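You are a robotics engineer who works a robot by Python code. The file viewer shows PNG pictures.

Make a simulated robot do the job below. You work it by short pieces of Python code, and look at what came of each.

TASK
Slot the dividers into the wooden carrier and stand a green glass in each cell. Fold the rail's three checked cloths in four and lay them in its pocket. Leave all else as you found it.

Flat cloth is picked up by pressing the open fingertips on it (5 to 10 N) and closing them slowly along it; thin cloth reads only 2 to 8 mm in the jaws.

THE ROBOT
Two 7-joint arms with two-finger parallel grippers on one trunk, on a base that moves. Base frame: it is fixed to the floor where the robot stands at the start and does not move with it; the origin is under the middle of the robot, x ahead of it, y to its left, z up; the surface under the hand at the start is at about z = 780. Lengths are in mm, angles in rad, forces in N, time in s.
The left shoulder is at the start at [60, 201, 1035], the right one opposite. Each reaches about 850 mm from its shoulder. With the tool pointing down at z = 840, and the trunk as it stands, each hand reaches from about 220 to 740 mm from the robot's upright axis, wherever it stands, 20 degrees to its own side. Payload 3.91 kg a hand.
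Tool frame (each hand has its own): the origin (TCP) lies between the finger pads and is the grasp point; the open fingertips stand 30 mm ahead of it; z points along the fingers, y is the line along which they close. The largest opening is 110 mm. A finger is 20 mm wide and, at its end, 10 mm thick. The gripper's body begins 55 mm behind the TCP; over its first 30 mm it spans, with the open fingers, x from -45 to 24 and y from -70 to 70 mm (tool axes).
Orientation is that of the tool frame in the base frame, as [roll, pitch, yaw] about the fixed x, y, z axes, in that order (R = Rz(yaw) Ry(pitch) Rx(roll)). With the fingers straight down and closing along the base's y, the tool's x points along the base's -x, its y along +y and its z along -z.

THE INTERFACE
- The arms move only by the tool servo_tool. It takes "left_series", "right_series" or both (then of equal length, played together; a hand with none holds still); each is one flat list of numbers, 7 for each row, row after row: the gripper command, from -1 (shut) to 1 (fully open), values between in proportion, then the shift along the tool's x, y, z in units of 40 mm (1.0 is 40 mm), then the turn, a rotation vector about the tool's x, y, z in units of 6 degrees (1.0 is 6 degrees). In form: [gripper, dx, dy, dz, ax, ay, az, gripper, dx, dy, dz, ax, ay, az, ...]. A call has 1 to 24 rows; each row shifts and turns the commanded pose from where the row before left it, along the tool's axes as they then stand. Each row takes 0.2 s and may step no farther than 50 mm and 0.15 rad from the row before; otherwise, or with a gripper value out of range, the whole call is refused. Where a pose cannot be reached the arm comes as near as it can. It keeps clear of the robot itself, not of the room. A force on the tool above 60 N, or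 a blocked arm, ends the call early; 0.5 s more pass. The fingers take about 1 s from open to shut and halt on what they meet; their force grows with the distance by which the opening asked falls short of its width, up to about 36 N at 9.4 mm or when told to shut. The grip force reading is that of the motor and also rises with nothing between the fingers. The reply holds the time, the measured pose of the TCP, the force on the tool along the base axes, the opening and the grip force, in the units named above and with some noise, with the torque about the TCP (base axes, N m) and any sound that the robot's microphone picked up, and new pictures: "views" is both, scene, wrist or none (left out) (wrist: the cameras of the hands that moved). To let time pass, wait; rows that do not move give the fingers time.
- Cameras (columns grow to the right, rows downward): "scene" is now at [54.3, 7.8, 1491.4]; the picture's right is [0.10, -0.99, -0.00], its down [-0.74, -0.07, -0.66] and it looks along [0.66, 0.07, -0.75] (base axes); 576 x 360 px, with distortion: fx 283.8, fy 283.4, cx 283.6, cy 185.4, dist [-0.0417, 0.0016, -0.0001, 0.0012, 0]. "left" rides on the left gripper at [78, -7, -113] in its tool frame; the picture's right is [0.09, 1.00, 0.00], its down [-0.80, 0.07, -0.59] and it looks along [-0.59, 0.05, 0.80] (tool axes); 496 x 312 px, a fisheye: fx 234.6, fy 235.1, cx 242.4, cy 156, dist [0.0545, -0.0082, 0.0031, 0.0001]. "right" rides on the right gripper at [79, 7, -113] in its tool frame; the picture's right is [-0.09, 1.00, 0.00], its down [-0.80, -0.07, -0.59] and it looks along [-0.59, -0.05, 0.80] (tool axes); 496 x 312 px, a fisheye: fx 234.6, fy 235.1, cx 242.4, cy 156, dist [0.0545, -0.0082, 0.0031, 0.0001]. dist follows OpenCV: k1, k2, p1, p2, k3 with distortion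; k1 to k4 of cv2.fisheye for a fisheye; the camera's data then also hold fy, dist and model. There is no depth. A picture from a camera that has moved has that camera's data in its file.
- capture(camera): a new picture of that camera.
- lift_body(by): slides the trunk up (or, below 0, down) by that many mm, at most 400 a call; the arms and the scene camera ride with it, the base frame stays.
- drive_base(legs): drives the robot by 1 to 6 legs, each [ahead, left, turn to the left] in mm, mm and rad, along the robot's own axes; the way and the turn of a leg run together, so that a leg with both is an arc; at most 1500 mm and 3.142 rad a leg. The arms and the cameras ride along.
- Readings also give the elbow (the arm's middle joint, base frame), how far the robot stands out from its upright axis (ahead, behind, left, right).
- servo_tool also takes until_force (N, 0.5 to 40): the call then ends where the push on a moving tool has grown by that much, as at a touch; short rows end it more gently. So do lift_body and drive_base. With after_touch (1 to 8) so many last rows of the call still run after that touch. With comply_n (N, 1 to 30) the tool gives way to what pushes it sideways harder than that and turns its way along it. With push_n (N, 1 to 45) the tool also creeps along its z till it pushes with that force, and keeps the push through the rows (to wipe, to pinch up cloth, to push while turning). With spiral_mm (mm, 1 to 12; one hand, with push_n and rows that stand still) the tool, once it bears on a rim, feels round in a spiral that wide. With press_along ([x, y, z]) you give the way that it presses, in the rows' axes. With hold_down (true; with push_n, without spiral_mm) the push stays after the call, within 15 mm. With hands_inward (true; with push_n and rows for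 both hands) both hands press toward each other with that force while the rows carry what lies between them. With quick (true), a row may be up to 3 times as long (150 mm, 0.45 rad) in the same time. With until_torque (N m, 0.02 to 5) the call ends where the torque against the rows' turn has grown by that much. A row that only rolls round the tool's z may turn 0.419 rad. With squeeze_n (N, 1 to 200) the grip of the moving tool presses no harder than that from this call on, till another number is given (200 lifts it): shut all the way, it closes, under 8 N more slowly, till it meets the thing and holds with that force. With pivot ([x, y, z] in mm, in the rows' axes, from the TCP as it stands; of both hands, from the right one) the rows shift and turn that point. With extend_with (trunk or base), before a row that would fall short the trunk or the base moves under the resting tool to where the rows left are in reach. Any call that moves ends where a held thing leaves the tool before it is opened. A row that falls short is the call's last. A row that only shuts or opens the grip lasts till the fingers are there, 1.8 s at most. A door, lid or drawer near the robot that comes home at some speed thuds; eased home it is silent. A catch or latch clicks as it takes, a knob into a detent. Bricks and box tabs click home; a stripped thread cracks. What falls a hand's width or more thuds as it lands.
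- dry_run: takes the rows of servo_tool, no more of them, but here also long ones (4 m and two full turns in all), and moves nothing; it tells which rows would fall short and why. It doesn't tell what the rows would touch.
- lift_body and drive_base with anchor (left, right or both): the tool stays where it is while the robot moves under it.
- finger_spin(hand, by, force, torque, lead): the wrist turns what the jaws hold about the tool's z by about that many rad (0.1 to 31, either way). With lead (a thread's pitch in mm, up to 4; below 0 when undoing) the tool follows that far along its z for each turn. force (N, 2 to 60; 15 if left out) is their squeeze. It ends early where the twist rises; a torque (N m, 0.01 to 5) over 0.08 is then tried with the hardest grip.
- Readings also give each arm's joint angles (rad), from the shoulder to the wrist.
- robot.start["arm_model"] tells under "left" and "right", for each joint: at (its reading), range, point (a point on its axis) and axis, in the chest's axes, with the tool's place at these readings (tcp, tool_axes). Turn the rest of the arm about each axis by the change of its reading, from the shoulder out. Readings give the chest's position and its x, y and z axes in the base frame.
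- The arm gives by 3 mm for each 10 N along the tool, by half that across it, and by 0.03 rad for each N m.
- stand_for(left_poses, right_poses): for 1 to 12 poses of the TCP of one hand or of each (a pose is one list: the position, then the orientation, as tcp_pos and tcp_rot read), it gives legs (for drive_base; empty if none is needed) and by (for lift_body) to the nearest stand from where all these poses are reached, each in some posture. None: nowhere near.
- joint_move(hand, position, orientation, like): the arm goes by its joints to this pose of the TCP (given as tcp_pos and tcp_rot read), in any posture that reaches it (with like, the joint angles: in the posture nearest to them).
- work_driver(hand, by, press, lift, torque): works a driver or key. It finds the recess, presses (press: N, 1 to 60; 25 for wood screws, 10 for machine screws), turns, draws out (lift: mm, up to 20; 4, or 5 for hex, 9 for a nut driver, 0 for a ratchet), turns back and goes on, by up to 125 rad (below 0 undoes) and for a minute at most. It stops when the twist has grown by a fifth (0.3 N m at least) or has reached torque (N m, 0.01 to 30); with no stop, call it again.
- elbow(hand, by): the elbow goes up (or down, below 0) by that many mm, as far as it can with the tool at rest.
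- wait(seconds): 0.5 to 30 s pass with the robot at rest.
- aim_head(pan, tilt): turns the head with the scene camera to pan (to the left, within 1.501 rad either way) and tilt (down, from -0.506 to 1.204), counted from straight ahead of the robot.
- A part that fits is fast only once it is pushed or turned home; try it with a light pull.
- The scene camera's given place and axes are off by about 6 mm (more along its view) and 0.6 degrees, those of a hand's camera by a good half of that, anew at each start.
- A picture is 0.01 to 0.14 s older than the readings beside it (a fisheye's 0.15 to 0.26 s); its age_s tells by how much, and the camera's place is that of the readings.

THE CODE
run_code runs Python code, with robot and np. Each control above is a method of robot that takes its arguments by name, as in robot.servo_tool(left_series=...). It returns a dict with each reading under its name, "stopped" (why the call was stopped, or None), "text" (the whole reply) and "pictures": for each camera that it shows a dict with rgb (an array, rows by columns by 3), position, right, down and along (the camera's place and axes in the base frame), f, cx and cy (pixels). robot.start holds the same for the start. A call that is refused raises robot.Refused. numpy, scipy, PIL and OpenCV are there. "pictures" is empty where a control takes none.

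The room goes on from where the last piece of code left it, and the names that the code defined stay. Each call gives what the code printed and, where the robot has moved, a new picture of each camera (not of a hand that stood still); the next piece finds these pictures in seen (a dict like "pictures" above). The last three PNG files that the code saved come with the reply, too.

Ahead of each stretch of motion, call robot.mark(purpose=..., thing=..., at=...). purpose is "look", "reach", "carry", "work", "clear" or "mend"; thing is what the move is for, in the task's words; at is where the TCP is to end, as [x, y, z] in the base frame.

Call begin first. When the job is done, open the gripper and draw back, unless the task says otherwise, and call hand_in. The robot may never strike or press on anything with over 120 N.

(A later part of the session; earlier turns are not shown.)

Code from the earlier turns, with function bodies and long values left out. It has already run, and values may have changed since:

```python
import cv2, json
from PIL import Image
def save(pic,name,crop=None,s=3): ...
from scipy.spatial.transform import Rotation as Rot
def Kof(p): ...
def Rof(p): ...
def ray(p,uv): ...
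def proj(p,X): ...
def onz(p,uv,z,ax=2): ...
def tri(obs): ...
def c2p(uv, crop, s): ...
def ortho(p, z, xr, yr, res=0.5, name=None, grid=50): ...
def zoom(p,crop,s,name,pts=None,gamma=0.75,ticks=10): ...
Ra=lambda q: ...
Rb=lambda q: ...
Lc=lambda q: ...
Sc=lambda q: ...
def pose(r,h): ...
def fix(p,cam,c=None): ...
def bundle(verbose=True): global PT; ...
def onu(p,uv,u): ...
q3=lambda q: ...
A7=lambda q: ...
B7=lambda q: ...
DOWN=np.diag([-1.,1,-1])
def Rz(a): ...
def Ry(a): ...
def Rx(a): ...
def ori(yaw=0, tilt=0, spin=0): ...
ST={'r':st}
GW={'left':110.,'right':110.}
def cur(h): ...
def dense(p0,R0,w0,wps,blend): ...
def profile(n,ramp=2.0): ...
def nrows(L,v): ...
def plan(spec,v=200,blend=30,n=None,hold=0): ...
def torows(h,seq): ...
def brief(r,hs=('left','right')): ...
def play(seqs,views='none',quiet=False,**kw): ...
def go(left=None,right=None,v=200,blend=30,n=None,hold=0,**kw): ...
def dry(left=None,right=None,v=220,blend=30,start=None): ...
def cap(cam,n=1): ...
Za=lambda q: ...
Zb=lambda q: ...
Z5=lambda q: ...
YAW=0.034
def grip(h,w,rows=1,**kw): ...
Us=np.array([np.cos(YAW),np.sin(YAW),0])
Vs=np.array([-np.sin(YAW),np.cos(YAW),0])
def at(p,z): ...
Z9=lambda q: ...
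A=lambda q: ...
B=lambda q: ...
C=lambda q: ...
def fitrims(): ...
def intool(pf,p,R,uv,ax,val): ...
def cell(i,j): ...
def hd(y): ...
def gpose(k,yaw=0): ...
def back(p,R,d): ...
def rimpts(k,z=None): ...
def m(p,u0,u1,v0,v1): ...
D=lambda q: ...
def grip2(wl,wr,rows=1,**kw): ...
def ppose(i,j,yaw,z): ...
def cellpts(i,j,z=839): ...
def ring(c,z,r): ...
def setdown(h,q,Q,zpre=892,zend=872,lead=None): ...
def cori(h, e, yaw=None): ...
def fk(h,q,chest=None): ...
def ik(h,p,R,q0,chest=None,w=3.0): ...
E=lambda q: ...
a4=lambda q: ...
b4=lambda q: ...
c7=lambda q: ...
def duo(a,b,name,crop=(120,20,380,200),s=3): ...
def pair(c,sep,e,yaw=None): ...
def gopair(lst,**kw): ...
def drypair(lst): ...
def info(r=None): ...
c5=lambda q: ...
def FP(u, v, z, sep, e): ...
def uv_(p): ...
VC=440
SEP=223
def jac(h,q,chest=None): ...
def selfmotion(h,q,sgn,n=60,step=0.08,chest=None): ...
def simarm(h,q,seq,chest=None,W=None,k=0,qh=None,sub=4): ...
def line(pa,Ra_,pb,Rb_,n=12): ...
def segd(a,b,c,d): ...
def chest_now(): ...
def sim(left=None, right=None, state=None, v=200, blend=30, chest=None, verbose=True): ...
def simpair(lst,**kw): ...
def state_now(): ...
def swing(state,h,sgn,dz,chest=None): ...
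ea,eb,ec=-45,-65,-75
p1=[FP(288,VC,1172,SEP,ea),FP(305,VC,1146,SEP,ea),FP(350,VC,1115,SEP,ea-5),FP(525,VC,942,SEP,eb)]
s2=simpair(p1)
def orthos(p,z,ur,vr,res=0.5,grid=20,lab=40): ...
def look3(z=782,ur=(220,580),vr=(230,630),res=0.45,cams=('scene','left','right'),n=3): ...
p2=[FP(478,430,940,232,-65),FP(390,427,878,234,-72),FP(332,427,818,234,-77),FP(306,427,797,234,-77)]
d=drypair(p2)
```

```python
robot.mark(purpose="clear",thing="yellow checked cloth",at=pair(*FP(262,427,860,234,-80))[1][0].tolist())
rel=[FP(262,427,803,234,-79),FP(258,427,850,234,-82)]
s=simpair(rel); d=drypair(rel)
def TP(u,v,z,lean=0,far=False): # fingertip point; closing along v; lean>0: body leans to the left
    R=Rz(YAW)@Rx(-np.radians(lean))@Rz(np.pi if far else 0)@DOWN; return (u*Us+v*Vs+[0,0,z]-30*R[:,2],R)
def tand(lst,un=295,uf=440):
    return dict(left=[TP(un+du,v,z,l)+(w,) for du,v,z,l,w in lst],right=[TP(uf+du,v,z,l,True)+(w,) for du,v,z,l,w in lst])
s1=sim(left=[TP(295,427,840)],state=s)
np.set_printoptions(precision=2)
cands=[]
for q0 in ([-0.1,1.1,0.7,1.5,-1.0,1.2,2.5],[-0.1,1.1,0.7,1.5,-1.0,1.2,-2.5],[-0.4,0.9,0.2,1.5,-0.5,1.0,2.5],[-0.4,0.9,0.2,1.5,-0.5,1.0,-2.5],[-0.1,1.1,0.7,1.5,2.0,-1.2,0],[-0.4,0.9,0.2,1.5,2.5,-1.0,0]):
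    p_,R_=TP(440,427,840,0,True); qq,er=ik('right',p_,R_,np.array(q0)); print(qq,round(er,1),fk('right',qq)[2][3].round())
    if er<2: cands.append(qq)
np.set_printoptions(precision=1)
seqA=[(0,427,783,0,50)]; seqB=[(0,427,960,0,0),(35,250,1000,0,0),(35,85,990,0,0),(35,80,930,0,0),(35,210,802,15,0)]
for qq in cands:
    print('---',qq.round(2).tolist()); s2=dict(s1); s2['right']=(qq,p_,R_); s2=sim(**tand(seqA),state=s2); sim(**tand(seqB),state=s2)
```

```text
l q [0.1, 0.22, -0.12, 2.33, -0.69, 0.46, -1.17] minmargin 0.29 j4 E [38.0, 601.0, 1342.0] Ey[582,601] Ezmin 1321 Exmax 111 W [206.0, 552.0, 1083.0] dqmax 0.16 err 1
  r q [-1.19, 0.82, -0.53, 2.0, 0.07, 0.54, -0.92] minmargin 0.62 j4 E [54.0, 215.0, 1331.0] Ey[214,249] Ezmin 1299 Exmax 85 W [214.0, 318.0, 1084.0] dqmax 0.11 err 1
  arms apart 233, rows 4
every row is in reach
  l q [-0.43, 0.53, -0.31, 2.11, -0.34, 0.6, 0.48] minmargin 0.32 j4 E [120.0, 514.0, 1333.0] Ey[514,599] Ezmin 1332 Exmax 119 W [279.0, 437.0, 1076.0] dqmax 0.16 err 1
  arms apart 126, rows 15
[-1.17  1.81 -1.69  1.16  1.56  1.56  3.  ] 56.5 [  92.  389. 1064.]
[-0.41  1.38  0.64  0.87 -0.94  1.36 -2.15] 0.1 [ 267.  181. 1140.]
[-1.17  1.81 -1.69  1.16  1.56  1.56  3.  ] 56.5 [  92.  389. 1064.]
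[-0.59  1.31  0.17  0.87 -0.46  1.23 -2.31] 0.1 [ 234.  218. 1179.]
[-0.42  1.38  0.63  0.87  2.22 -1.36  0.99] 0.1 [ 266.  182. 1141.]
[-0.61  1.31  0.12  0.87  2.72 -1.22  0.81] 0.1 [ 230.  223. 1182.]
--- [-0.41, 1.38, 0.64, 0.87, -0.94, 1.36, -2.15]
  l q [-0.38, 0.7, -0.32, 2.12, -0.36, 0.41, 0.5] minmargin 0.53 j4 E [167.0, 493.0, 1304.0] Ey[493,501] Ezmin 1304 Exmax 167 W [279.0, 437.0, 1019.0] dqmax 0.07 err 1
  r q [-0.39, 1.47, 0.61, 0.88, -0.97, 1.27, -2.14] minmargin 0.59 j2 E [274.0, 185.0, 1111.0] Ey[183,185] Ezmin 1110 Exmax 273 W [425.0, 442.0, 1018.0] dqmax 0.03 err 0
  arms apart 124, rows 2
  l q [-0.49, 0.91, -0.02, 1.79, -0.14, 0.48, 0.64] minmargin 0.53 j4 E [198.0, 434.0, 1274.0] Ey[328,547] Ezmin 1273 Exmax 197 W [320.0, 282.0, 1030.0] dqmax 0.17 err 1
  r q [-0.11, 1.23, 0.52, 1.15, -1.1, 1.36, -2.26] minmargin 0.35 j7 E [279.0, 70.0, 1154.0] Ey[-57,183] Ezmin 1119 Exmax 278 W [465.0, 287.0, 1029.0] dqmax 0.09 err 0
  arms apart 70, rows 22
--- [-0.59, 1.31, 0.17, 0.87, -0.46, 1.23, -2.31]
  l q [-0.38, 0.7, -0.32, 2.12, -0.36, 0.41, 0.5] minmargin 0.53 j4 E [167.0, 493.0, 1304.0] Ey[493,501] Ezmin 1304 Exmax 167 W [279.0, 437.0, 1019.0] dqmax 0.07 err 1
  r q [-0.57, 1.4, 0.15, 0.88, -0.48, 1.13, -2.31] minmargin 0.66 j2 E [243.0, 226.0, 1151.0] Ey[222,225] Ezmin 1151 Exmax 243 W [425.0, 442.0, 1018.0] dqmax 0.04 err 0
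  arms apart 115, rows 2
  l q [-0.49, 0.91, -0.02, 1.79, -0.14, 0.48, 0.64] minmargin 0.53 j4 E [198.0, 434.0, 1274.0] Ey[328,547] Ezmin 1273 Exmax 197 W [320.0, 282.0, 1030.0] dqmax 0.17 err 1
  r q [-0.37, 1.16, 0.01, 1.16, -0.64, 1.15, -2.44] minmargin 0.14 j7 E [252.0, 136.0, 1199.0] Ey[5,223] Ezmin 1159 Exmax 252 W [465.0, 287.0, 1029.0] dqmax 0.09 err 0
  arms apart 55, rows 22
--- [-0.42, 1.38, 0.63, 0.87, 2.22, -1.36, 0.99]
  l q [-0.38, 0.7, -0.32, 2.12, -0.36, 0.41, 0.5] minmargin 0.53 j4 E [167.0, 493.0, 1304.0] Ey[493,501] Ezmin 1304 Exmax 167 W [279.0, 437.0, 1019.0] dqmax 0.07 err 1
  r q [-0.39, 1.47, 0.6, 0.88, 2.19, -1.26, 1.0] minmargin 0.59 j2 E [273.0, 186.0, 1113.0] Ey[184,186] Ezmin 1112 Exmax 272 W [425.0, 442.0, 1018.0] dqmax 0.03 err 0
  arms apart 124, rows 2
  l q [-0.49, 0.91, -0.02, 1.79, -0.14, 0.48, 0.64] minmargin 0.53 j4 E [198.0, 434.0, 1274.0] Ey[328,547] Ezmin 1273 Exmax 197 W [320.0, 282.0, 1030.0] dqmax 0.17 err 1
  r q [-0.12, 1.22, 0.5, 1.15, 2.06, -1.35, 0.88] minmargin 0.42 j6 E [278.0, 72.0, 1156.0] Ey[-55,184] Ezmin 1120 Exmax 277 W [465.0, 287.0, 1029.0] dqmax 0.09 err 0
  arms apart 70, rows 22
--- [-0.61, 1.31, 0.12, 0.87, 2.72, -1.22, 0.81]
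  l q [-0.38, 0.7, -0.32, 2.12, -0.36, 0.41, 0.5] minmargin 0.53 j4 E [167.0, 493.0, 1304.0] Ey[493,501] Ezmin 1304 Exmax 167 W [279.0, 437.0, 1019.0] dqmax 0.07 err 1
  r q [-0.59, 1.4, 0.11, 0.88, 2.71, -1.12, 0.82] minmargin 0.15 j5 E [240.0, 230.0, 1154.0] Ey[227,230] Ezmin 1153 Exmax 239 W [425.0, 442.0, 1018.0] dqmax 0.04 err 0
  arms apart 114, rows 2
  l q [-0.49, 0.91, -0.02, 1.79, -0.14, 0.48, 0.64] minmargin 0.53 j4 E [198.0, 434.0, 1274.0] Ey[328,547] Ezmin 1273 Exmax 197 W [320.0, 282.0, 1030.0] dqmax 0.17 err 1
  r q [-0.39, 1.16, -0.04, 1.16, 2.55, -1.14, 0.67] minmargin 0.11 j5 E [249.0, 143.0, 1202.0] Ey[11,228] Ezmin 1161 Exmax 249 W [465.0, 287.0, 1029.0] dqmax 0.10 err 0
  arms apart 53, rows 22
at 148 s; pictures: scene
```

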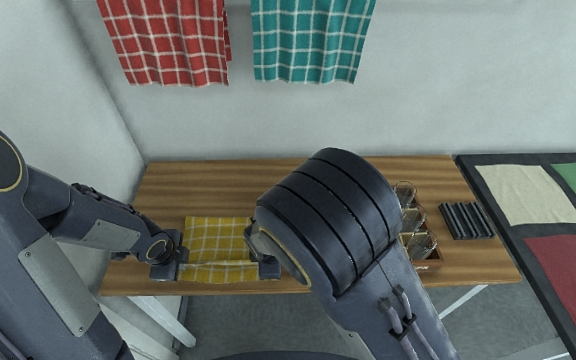

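```python
r=grip2(22,22)
r=gopair(rel,v=130,blend=15,hold=1); info()
V3=look3()
```

```text
left pos [280.3 553.5 827.2] rot [2.92, 0.002, 1.606] F [0.2, 0.1, 0.1] T [-0.01, 0.03, 0.0] w 22.1 gf 0.2
right pos [289.  319.5 826.8] rot [-2.913, -0.002, -1.534] F [-0.1, 0.1, 0.2] T [-0.02, 0.02, -0.01] w 21.6 gf 0.0
t 148.6 stopped None ["left joints allow a turn about the tool's z of: [2.443, -5.934]", "right joints allow a turn about the tool's z of: [4.887, -3.142]", 'stops so far: 1']
left pos [235.3 551.4 878.9] rot [2.997, 0.0, 1.606] F [0.1, -0.1, -0.2] T [0.01, 0.02, 0.0] w 22.1 gf 0.2
right pos [243.3 318.3 879.5] rot [-3.002, 0.0, -1.534] F [0.1, -0.2, -0.1] T [0.02, 0.02, 0.0] w 21.6 gf 0.0
t 150.3 stopped None ["left joints allow a turn about the tool's z of: [1.92, -5.76]", "right joints allow a turn about the tool's z of: [3.316, -2.967]", 'stops so far: 1']
J [0.091, 0.22, -0.122, 2.34, -0.7, 0.454, -1.15] [-1.199, 0.82, -0.539, 2.005, 0.086, 0.539, -0.93] E [38.0, 599.0, 1342.0] [52.0, 214.0, 1330.0] base [-94.0, 275.3, -0.003] out [390.0, 290.0, 390.0, 290.0] chest [-95.7, 280.0, 1034.1]
at 150 s; pictures: scene, right, left, a.png, b.png, c.png
```

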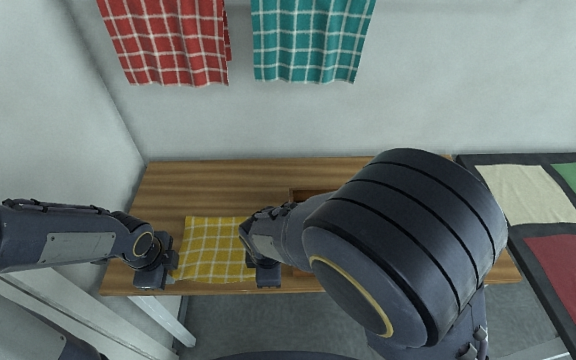

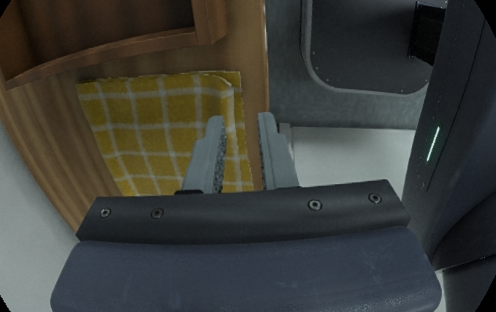

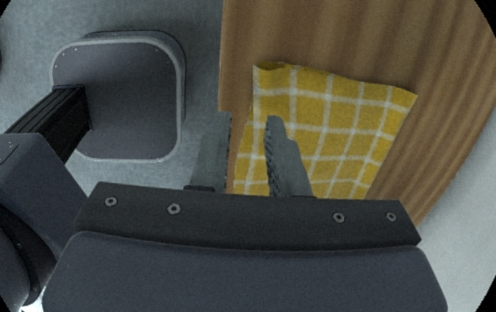

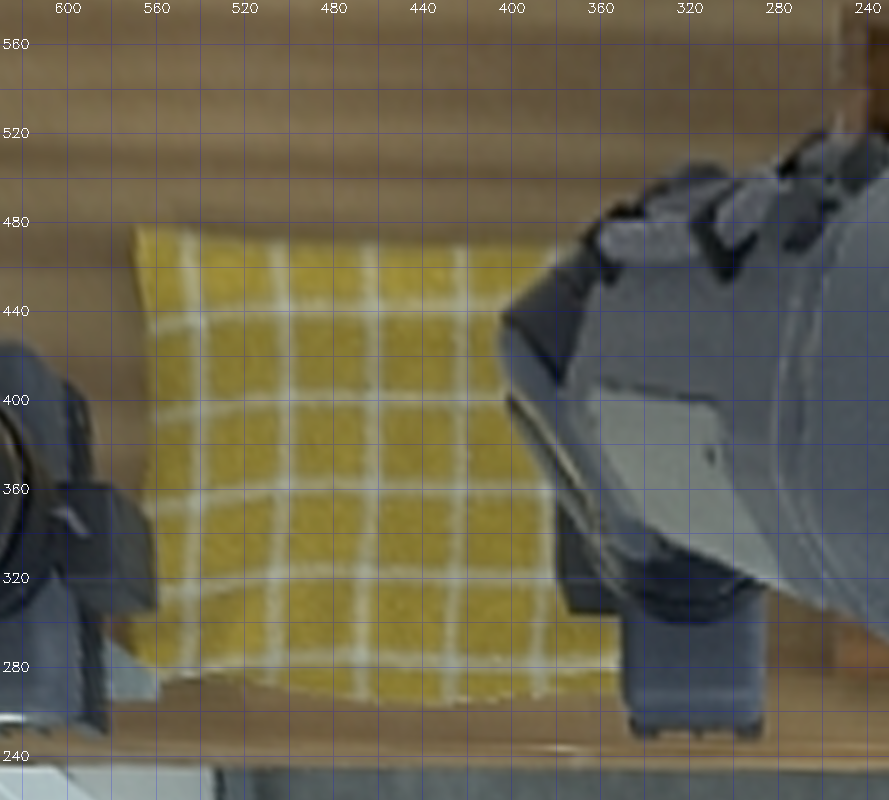

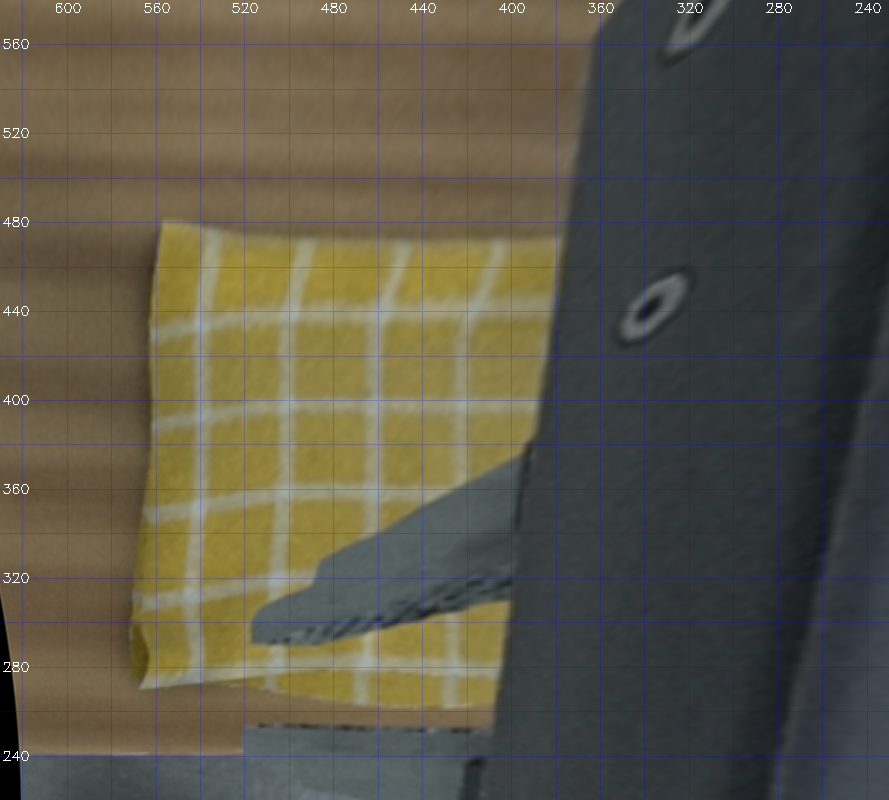

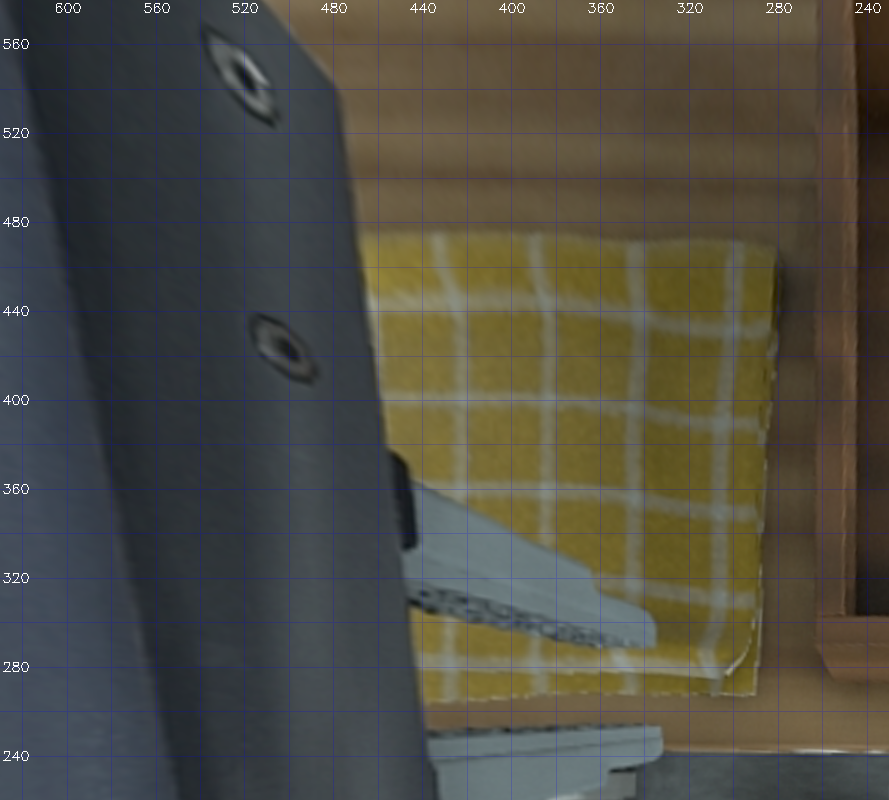

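```python
def tand(lst,un=288,uf=440):
    return dict(left=[TP(un+du,v,z,ll)+(w,) for du,v,z,ll,lr,w in lst],right=[TP(uf+du,v,z,lr,True)+(w,) for du,v,z,ll,lr,w in lst])
VM=425
def jinterp(h,qa,qb,n=10):
    for t in np.linspace(0,1,n+1):
        a=fk(h,np.array(qa)*(1-t)+np.array(qb)*t); print('   tip',uv_(a[0]+30*a[1][:,2]).round().tolist(),'W',a[2][5].round().tolist(),'E',a[2][3].round().tolist())
p_,R_=TP(440,VM,860,0,True)
for q0 in ([-0.41,1.38,0.64,0.87,-0.94,1.36,-2.15],[-0.3,1.45,0.95,0.87,-1.25,1.45,-2.1]):
    qq,er=ik('right',p_,R_,np.array(q0)); print(qq.round(2).tolist(),er)
    s=state_now(); s['right']=(qq,p_,R_)
    s=sim(left=[TP(288,VM,850)],state=s)
    s2=sim(**tand([(0,VM,783,0,0,50)]),state=s)
    s3=sim(**tand([(0,VM,940,5,-5,0),(25,330,1000,12,-12,0),(38,85,995,18,-18,0)]),state=s2)
    s4=sim(**tand([(38,80,930,18,-18,0),(38,205,802,25,0,0)]),state=s3)
jinterp('right',r['right_joint angles'],qq)
```

```text
[-0.42, 1.35, 0.65, 0.86, -0.93, 1.4, -2.16] 0.0023870683950664336
  l q [-0.44, 0.49, -0.29, 2.13, -0.36, 0.63, 0.51] minmargin 0.32 j4 E [108.0, 520.0, 1337.0] Ey[519,599] Ezmin 1337 Exmax 108 W [272.0, 435.0, 1086.0] dqmax 0.16 err 2
  arms apart 130, rows 15
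  l q [-0.39, 0.7, -0.32, 2.14, -0.38, 0.4, 0.53] minmargin 0.51 j4 E [164.0, 493.0, 1306.0] Ey[493,511] Ezmin 1305 Exmax 164 W [272.0, 435.0, 1019.0] dqmax 0.11 err 2
  r q [-0.38, 1.47, 0.61, 0.88, -0.97, 1.27, -2.14] minmargin 0.59 j2 E [274.0, 183.0, 1111.0] Ey[178,183] Ezmin 1111 Exmax 273 W [425.0, 440.0, 1018.0] dqmax 0.06 err 0
  arms apart 130, rows 3
  l q [-0.79, 0.8, -0.01, 1.35, -0.03, 1.02, 0.84] minmargin 0.51 j4 E [134.0, 401.0, 1315.0] Ey[400,559] Ezmin 1314 Exmax 151 W [319.0, 169.0, 1219.0] dqmax 0.13 err 2
  r q [0.42, 0.84, 0.92, 1.13, -0.67, 1.48, -2.78] minmargin 0.22 j7 E [191.0, -95.0, 1212.0] Ey[-95,179] Ezmin 1120 Exmax 272 W [477.0, 29.0, 1218.0] dqmax 0.10 err 0
  arms apart 133, rows 15
  l q [-0.32, 0.89, 0.11, 1.86, -0.03, 0.35, 0.44] minmargin 0.79 j4 E [213.0, 477.0, 1262.0] Ey[390,477] Ezmin 1262 Exmax 212 W [314.0, 315.0, 1016.0] dqmax 0.11 err 2
  r q [0.07, 1.16, 0.62, 1.24, -1.01, 1.19, -2.36] minmargin 0.22 j7 E [271.0, 11.0, 1153.0] Ey[-104,11] Ezmin 1152 Exmax 271 W [471.0, 221.0, 1037.0] dqmax 0.08 err 0
  arms apart 157, rows 9
[-0.33, 1.45, 0.96, 0.86, -1.22, 1.52, -2.09] 0.00404339418450757
  l q [-0.44, 0.49, -0.29, 2.13, -0.36, 0.63, 0.51] minmargin 0.32 j4 E [108.0, 520.0, 1337.0] Ey[519,599] Ezmin 1337 Exmax 108 W [272.0, 435.0, 1086.0] dqmax 0.16 err 2
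  arms apart 133, rows 15
  l q [-0.39, 0.7, -0.32, 2.14, -0.38, 0.4, 0.53] minmargin 0.51 j4 E [164.0, 493.0, 1306.0] Ey[493,511] Ezmin 1305 Exmax 164 W [272.0, 435.0, 1019.0] dqmax 0.11 err 2
  r q [-0.29, 1.56, 0.91, 0.88, -1.27, 1.4, -2.07] minmargin 0.50 j2 E [286.0, 166.0, 1073.0] Ey[163,165] Ezmin 1072 Exmax 286 W [425.0, 440.0, 1018.0] dqmax 0.06 err 0
  arms apart 134, rows 3
  l q [-0.79, 0.8, -0.01, 1.35, -0.03, 1.02, 0.84] minmargin 0.51 j4 E [134.0, 401.0, 1315.0] Ey[400,559] Ezmin 1314 Exmax 151 W [319.0, 169.0, 1219.0] dqmax 0.13 err 2
  r q [0.52, 1.0, 1.3, 1.13, -0.97, 1.62, -2.64] minmargin 0.36 j7 E [208.0, -117.0, 1157.0] Ey[-117,162] Ezmin 1080 Exmax 285 W [477.0, 29.0, 1218.0] dqmax 0.11 err 0
  arms apart 137, rows 15
  l q [-0.32, 0.89, 0.11, 1.86, -0.03, 0.35, 0.44] minmargin 0.79 j4 E [213.0, 477.0, 1262.0] Ey[390,477] Ezmin 1262 Exmax 212 W [314.0, 315.0, 1016.0] dqmax 0.11 err 2
  r q [0.22, 1.3, 0.96, 1.24, -1.31, 1.38, -2.28] minmargin 0.36 j7 E [280.0, -19.0, 1095.0] Ey[-128,-18] Ezmin 1094 Exmax 279 W [471.0, 221.0, 1037.0] dqmax 0.08 err 0
  arms apart 157, rows 9
   tip [257.0, 311.0, 851.0] W [213.0, 318.0, 1083.0] E [52.0, 216.0, 1330.0]
   tip [255.0, 336.0, 838.0] W [223.0, 354.0, 1072.0] E [78.0, 225.0, 1316.0]
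   tip [254.0, 361.0, 828.0] W [231.0, 387.0, 1062.0] E [105.0, 230.0, 1301.0]
   tip [257.0, 386.0, 822.0] W [238.0, 418.0, 1056.0] E [131.0, 233.0, 1283.0]
   tip [265.0, 411.0, 820.0] W [248.0, 445.0, 1054.0] E [158.0, 232.0, 1263.0]
   tip [279.0, 434.0, 823.0] W [261.0, 467.0, 1057.0] E [183.0, 228.0, 1242.0]
   tip [299.0, 452.0, 830.0] W [280.0, 481.0, 1064.0] E [208.0, 220.0, 1218.0]
   tip [327.0, 464.0, 839.0] W [305.0, 488.0, 1074.0] E [230.0, 210.0, 1194.0]
   tip [361.0, 465.0, 849.0] W [339.0, 484.0, 1084.0] E [249.0, 197.0, 1167.0]
   tip [400.0, 452.0, 857.0] W [380.0, 468.0, 1092.0] E [266.0, 182.0, 1140.0]
   tip [440.0, 425.0, 860.0] W [425.0, 440.0, 1095.0] E [280.0, 164.0, 1111.0]
at 150 s; pictures: none, as the robot has not moved
```

```python
p_,R_=TP(440,350,870,0,True)
qq,er=ik('right',p_,R_,np.array([-0.2,1.4,0.95,1.0,-1.25,1.5,-2.15])); print(qq.round(2).tolist(),er)
jinterp('right',r['right_joint angles'],qq,5)
robot.mark(purpose="reach",thing="yellow checked cloth",at=TP(440,VM,820,0,True)[0].tolist())
r=robot.joint_move(hand='right',position=p_.tolist(),orientation=Rot.from_matrix(R_).as_euler('xyz').tolist(),like=qq.tolist()); ST['r']=r; brief(r); info()
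w=tand([(0,VM,815,0,0,50)])
sim(**w); d=dry(**w)
```

```text
[-0.13, 1.32, 0.98, 1.12, -1.22, 1.5, -2.08] 0.013248638434850885
   tip [257.0, 311.0, 851.0] W [213.0, 318.0, 1083.0] E [52.0, 216.0, 1330.0]
   tip [248.0, 339.0, 825.0] W [234.0, 368.0, 1059.0] E [111.0, 218.0, 1304.0]
   tip [258.0, 368.0, 815.0] W [256.0, 407.0, 1048.0] E [169.0, 206.0, 1270.0]
   tip [294.0, 392.0, 824.0] W [292.0, 429.0, 1057.0] E [220.0, 178.0, 1228.0]
   tip [358.0, 395.0, 846.0] W [350.0, 419.0, 1081.0] E [261.0, 138.0, 1181.0]
   tip [440.0, 350.0, 870.0] W [428.0, 365.0, 1105.0] E [286.0, 88.0, 1128.0]
left pos [234.9 551.3 879. ] rot [2.997, 0.0, 1.606] F [0.1, 0.2, 0.2] T [-0.03, 0.02, 0.0] w 22.1 gf 0.1
right pos [427.6 364.1 900.4] rot [3.138, -0.002, 0.035] F [0.1, -0.2, -0.1] T [0.03, 0.02, 0.0] w 21.6 gf 0.0
t 153.4 stopped None ['stops so far: 1']
J [0.091, 0.22, -0.124, 2.344, -0.705, 0.449, -1.147] [-0.147, 1.286, 0.92, 1.131, -1.166, 1.461, -2.079] E [38.0, 599.0, 1343.0] [283.0, 88.0, 1141.0] base [-94.0, 275.3, -0.003] out [630.0, 290.0, 390.0, 290.0] chest [-95.0, 279.8, 1035.1]
  l q [-0.44, 0.6, -0.34, 2.14, -0.33, 0.5, 0.49] minmargin 0.31 j4 E [138.0, 500.0, 1325.0] Ey[499,598] Ezmin 1324 Exmax 137 W [272.0, 435.0, 1051.0] dqmax 0.16 err 1
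  r q [-0.31, 1.49, 0.88, 0.89, -1.2, 1.42, -2.08] minmargin 0.55 j6 E [283.0, 165.0, 1098.0] Ey[91,165] Ezmin 1097 Exmax 286 W [424.0, 440.0, 1051.0] dqmax 0.02 err 2
  arms apart 133, rows 15
every row is in reach
at 153 s; pictures: scene, right
```

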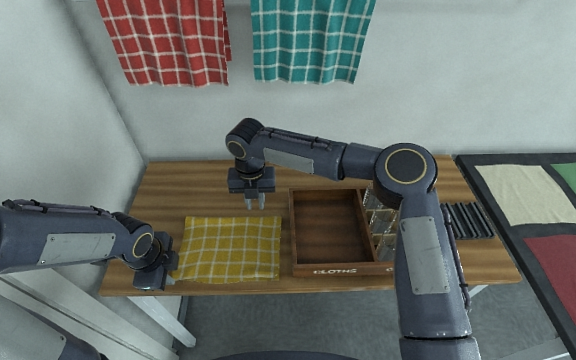

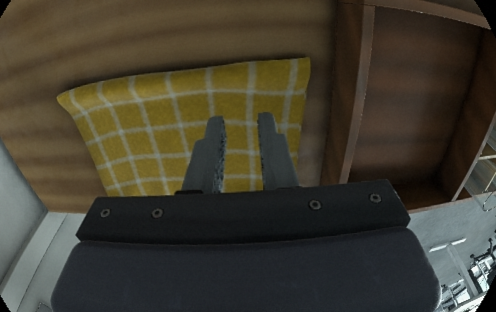

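```python
Sd=fix(cap('scene',5),'scene'); Rd=fix(cap('right',3),'right')
Image.fromarray(orthos(Sd,783,(230,560),(230,630),0.4)).save('a.png')
Image.fromarray(orthos(Sd,841,(240,560),(-140,300),0.4)).save('b.png')
Image.fromarray(orthos(Rd,841,(240,560),(0,400),0.4)).save('c.png')
```

```text
at 153 s; pictures: a.png, b.png, c.png
```

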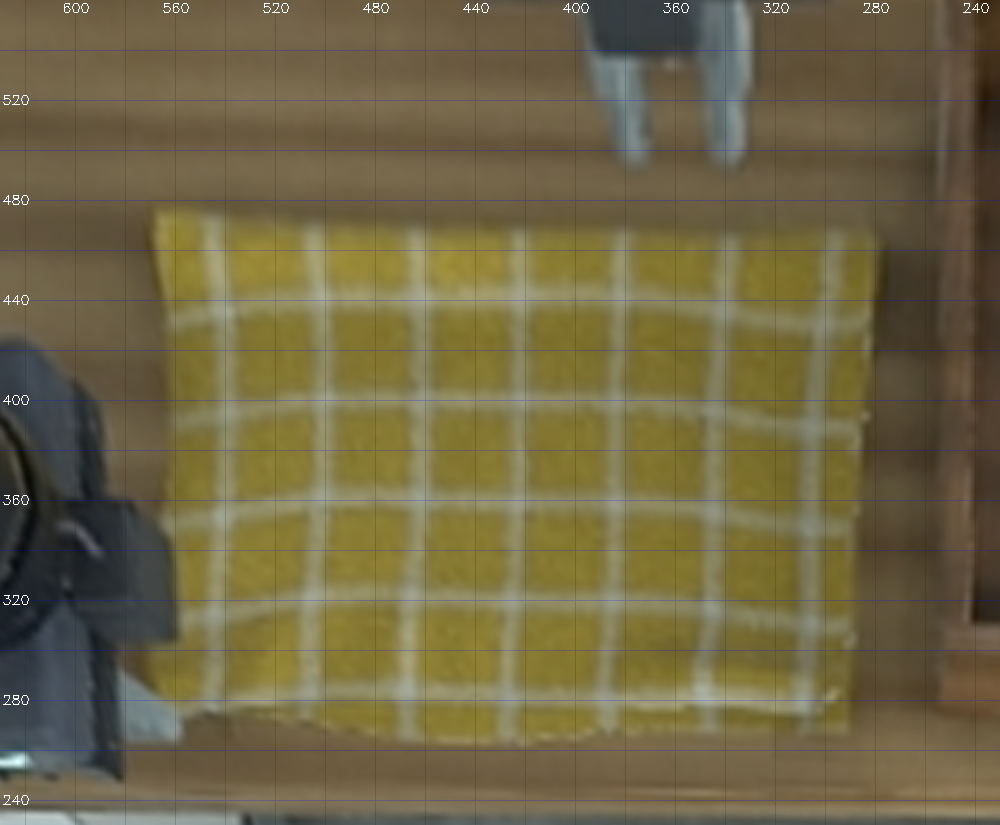

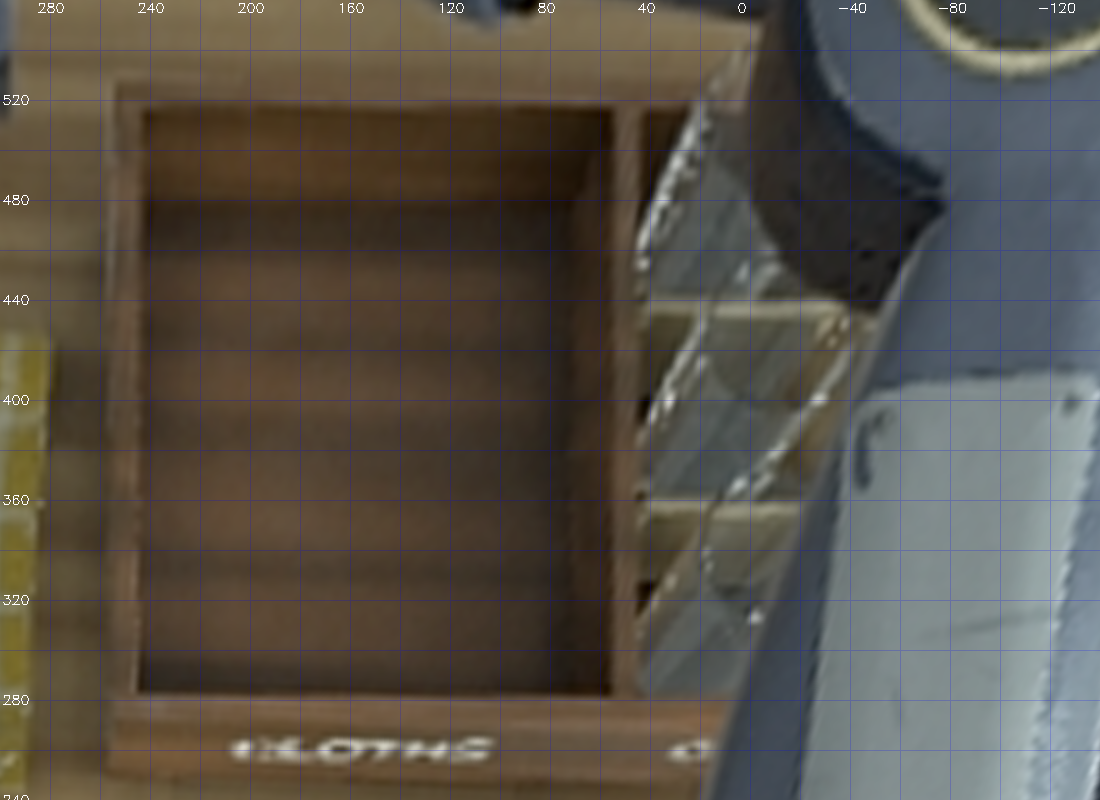

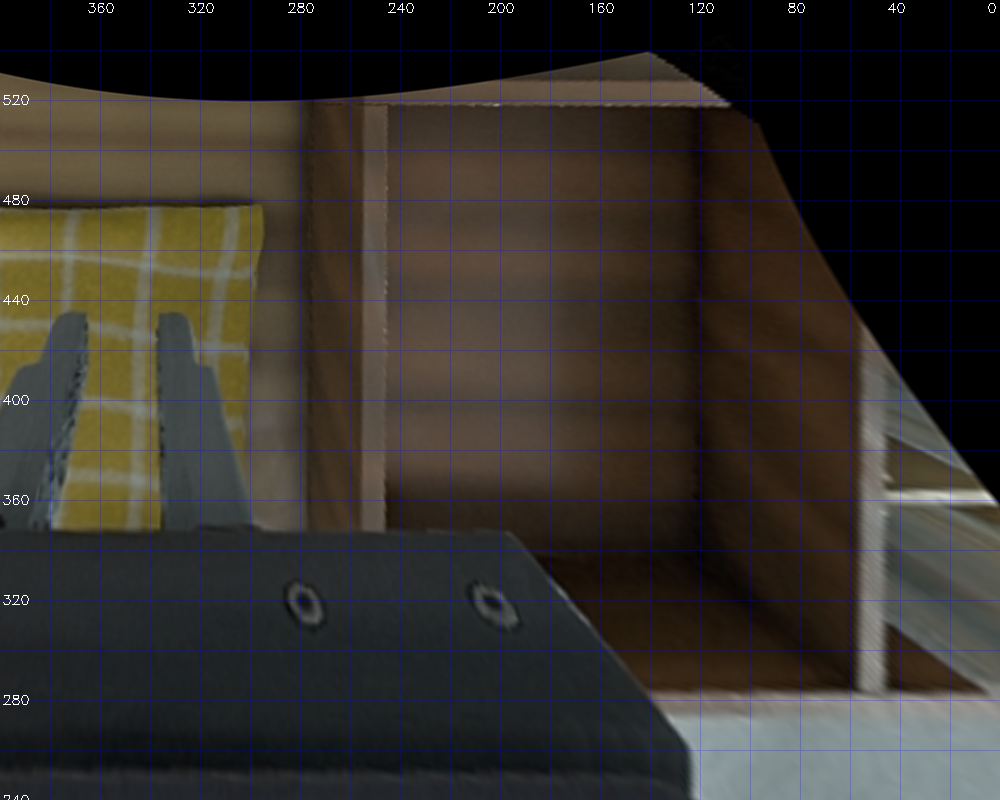

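```python
wl=[TP(289,440,835)+(50,),TP(289,428,797)+(50,)]; wr=[TP(440,415,830,0,True)+(50,),TP(440,423,797,0,True)+(50,)]
sim(left=wl,right=wr); d=dry(left=wl,right=wr)
if 'every row' in d['text']:
    r=go(left=wl,right=wr,v=230,blend=20,hold=1); info()
```

```text
l q [-0.4, 0.65, -0.33, 2.14, -0.36, 0.44, 0.5] minmargin 0.31 j4 E [153.0, 498.0, 1315.0] Ey[497,598] Ezmin 1314 Exmax 153 W [273.0, 438.0, 1033.0] dqmax 0.15 err 1
  r q [-0.3, 1.51, 0.87, 0.9, -1.22, 1.39, -2.08] minmargin 0.55 j6 E [285.0, 164.0, 1089.0] Ey[91,164] Ezmin 1088 Exmax 285 W [424.0, 438.0, 1033.0] dqmax 0.02 err 2
  arms apart 135, rows 16
every row is in reach
left pos [274.3 437.4 826.2] rot [3.138, -0.002, -3.107] F [-0.1, -0.1, 0.2] T [0.01, -0.03, 0.0] w 50.1 gf 0.0
right pos [424.8 438.1 827.1] rot [-3.138, 0.0, 0.033] F [0.1, -0.5, -0.1] T [0.07, 0.02, -0.01] w 50.4 gf 0.1
t 156.5 stopped None ["left joints allow a turn about the tool's z of: [4.189, -3.84]", "right joints allow a turn about the tool's z of: [5.585, -0.873]", 'stops so far: 1']
J [-0.401, 0.656, -0.33, 2.145, -0.361, 0.44, 0.504] [-0.298, 1.51, 0.873, 0.909, -1.218, 1.388, -2.07] E [154.0, 495.0, 1315.0] [285.0, 162.0, 1089.0] base [-94.0, 275.3, -0.003] out [620.0, 290.0, 290.0, 290.0] chest [-94.6, 279.6, 1035.6]
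at 157 s; pictures: scene, right, left
```

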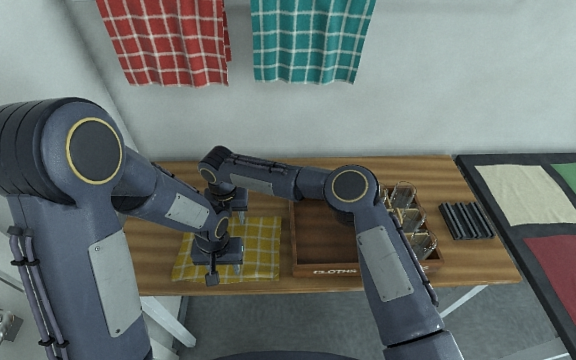

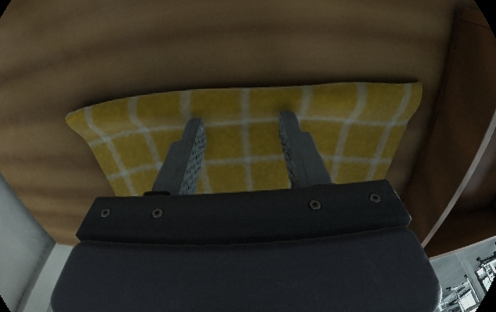

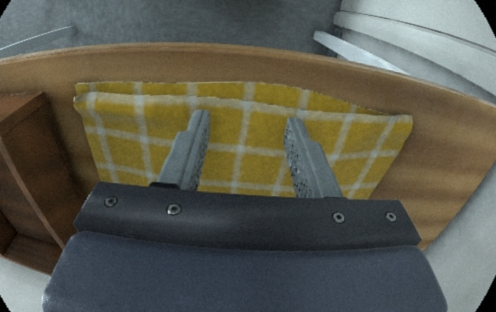

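```python
robot.mark(purpose="work",thing="yellow checked cloth",at=[425,438,813])
def rowsw(ws): return [x for w in ws for x in (float(w/55-1),0,0,0,0,0,0)]
r=robot.servo_tool(left_series=rowsw([50]*7),right_series=rowsw([50]*7),push_n=7); ST['r']=r; brief(r)
```

```text
left pos [273.9 437.7 812.9] rot [3.14, -0.002, -3.108] F [0.2, 0.7, 2.7] T [0.02, 0.04, 0.0] w 50.1 gf 0.1
right pos [425.1 438.8 812.9] rot [-3.138, 0.002, 0.035] F [-0.2, 0.6, 7.1] T [0.0, -0.01, -0.01] w 49.0 gf 0.0
t 158.6 stopped None ["left joints allow a turn about the tool's z of: [4.189, -3.84]", "right joints allow a turn about the tool's z of: [5.236, -0.873]", 'stops so far: 1']
at 159 s; pictures: scene, right, left
```

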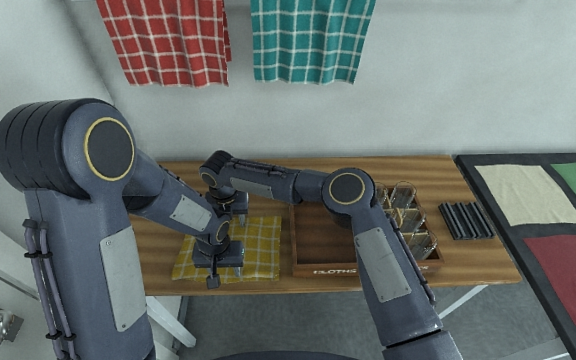

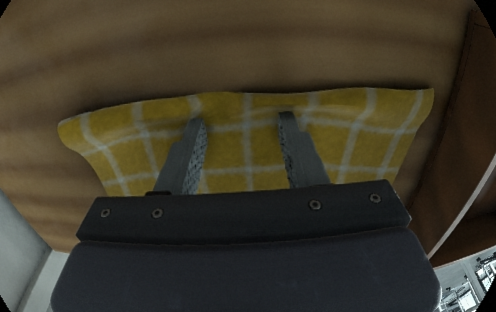

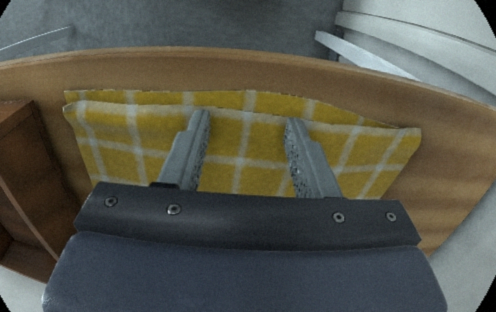

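```python
ws=[50,50,50,44,38,32,26,20,14,0,0]
r=robot.servo_tool(left_series=rowsw(ws),right_series=rowsw(ws),push_n=7); ST['r']=r; GW['left']=GW['right']=0; brief(r)
La=cap('left',2); Ra_=cap('right',2); duo(La,Ra_,'a.png',crop=(50,50,450,200),s=2.4)
```

```text
left pos [274.6 437.3 812.6] rot [3.14, 0.002, -3.112] F [1.6, 0.2, 6.9] T [-0.01, -0.03, 0.01] w 2.2 gf 32.1
right pos [424.8 438.1 812.8] rot [3.142, 0.0, 0.028] F [-0.6, -1.3, 6.9] T [0.0, 0.02, -0.01] w 7.0 gf 4.3
t 167.8 stopped None ["left joints allow a turn about the tool's z of: [4.189, -3.84]", "right joints allow a turn about the tool's z of: [5.585, -0.873]", 'stops so far: 1']
at 168 s; pictures: scene, right, left, a.png
```

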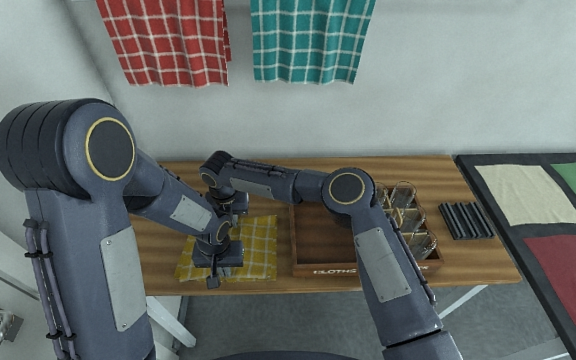

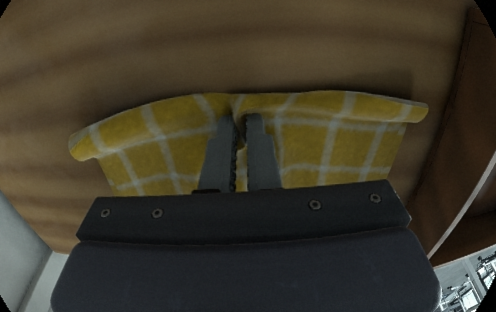

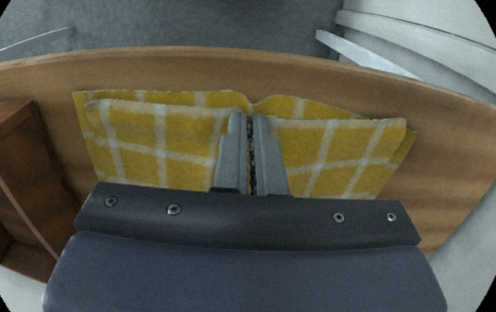

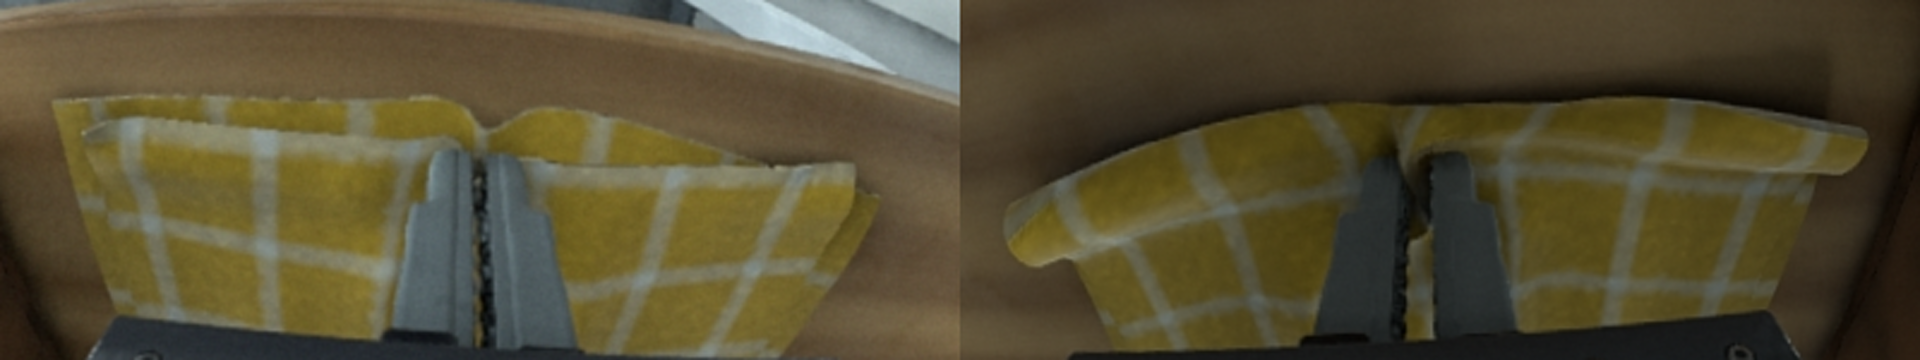

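```python
r=robot.wait(seconds=0.5); ST['r']=r; brief(r)
La=cap('left',4); Ra_=cap('right',4)
zoom(La,(190,70,310,170),10,'a.png'); zoom(Ra_,(180,70,300,170),10,'b.png',gamma=0.6)
Image.fromarray(orthos(fix(La,'left'),783,(230,400),(250,610),0.3)).save('c.png')
```

```text
left pos [274.6 437.3 812.6] rot [3.14, 0.002, -3.112] F [1.5, 0.1, 7.0] T [0.0, -0.04, 0.0] w 2.2 gf 32.6
right pos [424.8 438.1 812.9] rot [3.142, 0.0, 0.028] F [-0.6, -1.2, 7.0] T [0.0, 0.03, -0.01] w 7.0 gf 4.0
t 168.3 stopped None ['stops so far: 1']
at 168 s; pictures: scene, a.png, b.png, c.png
```

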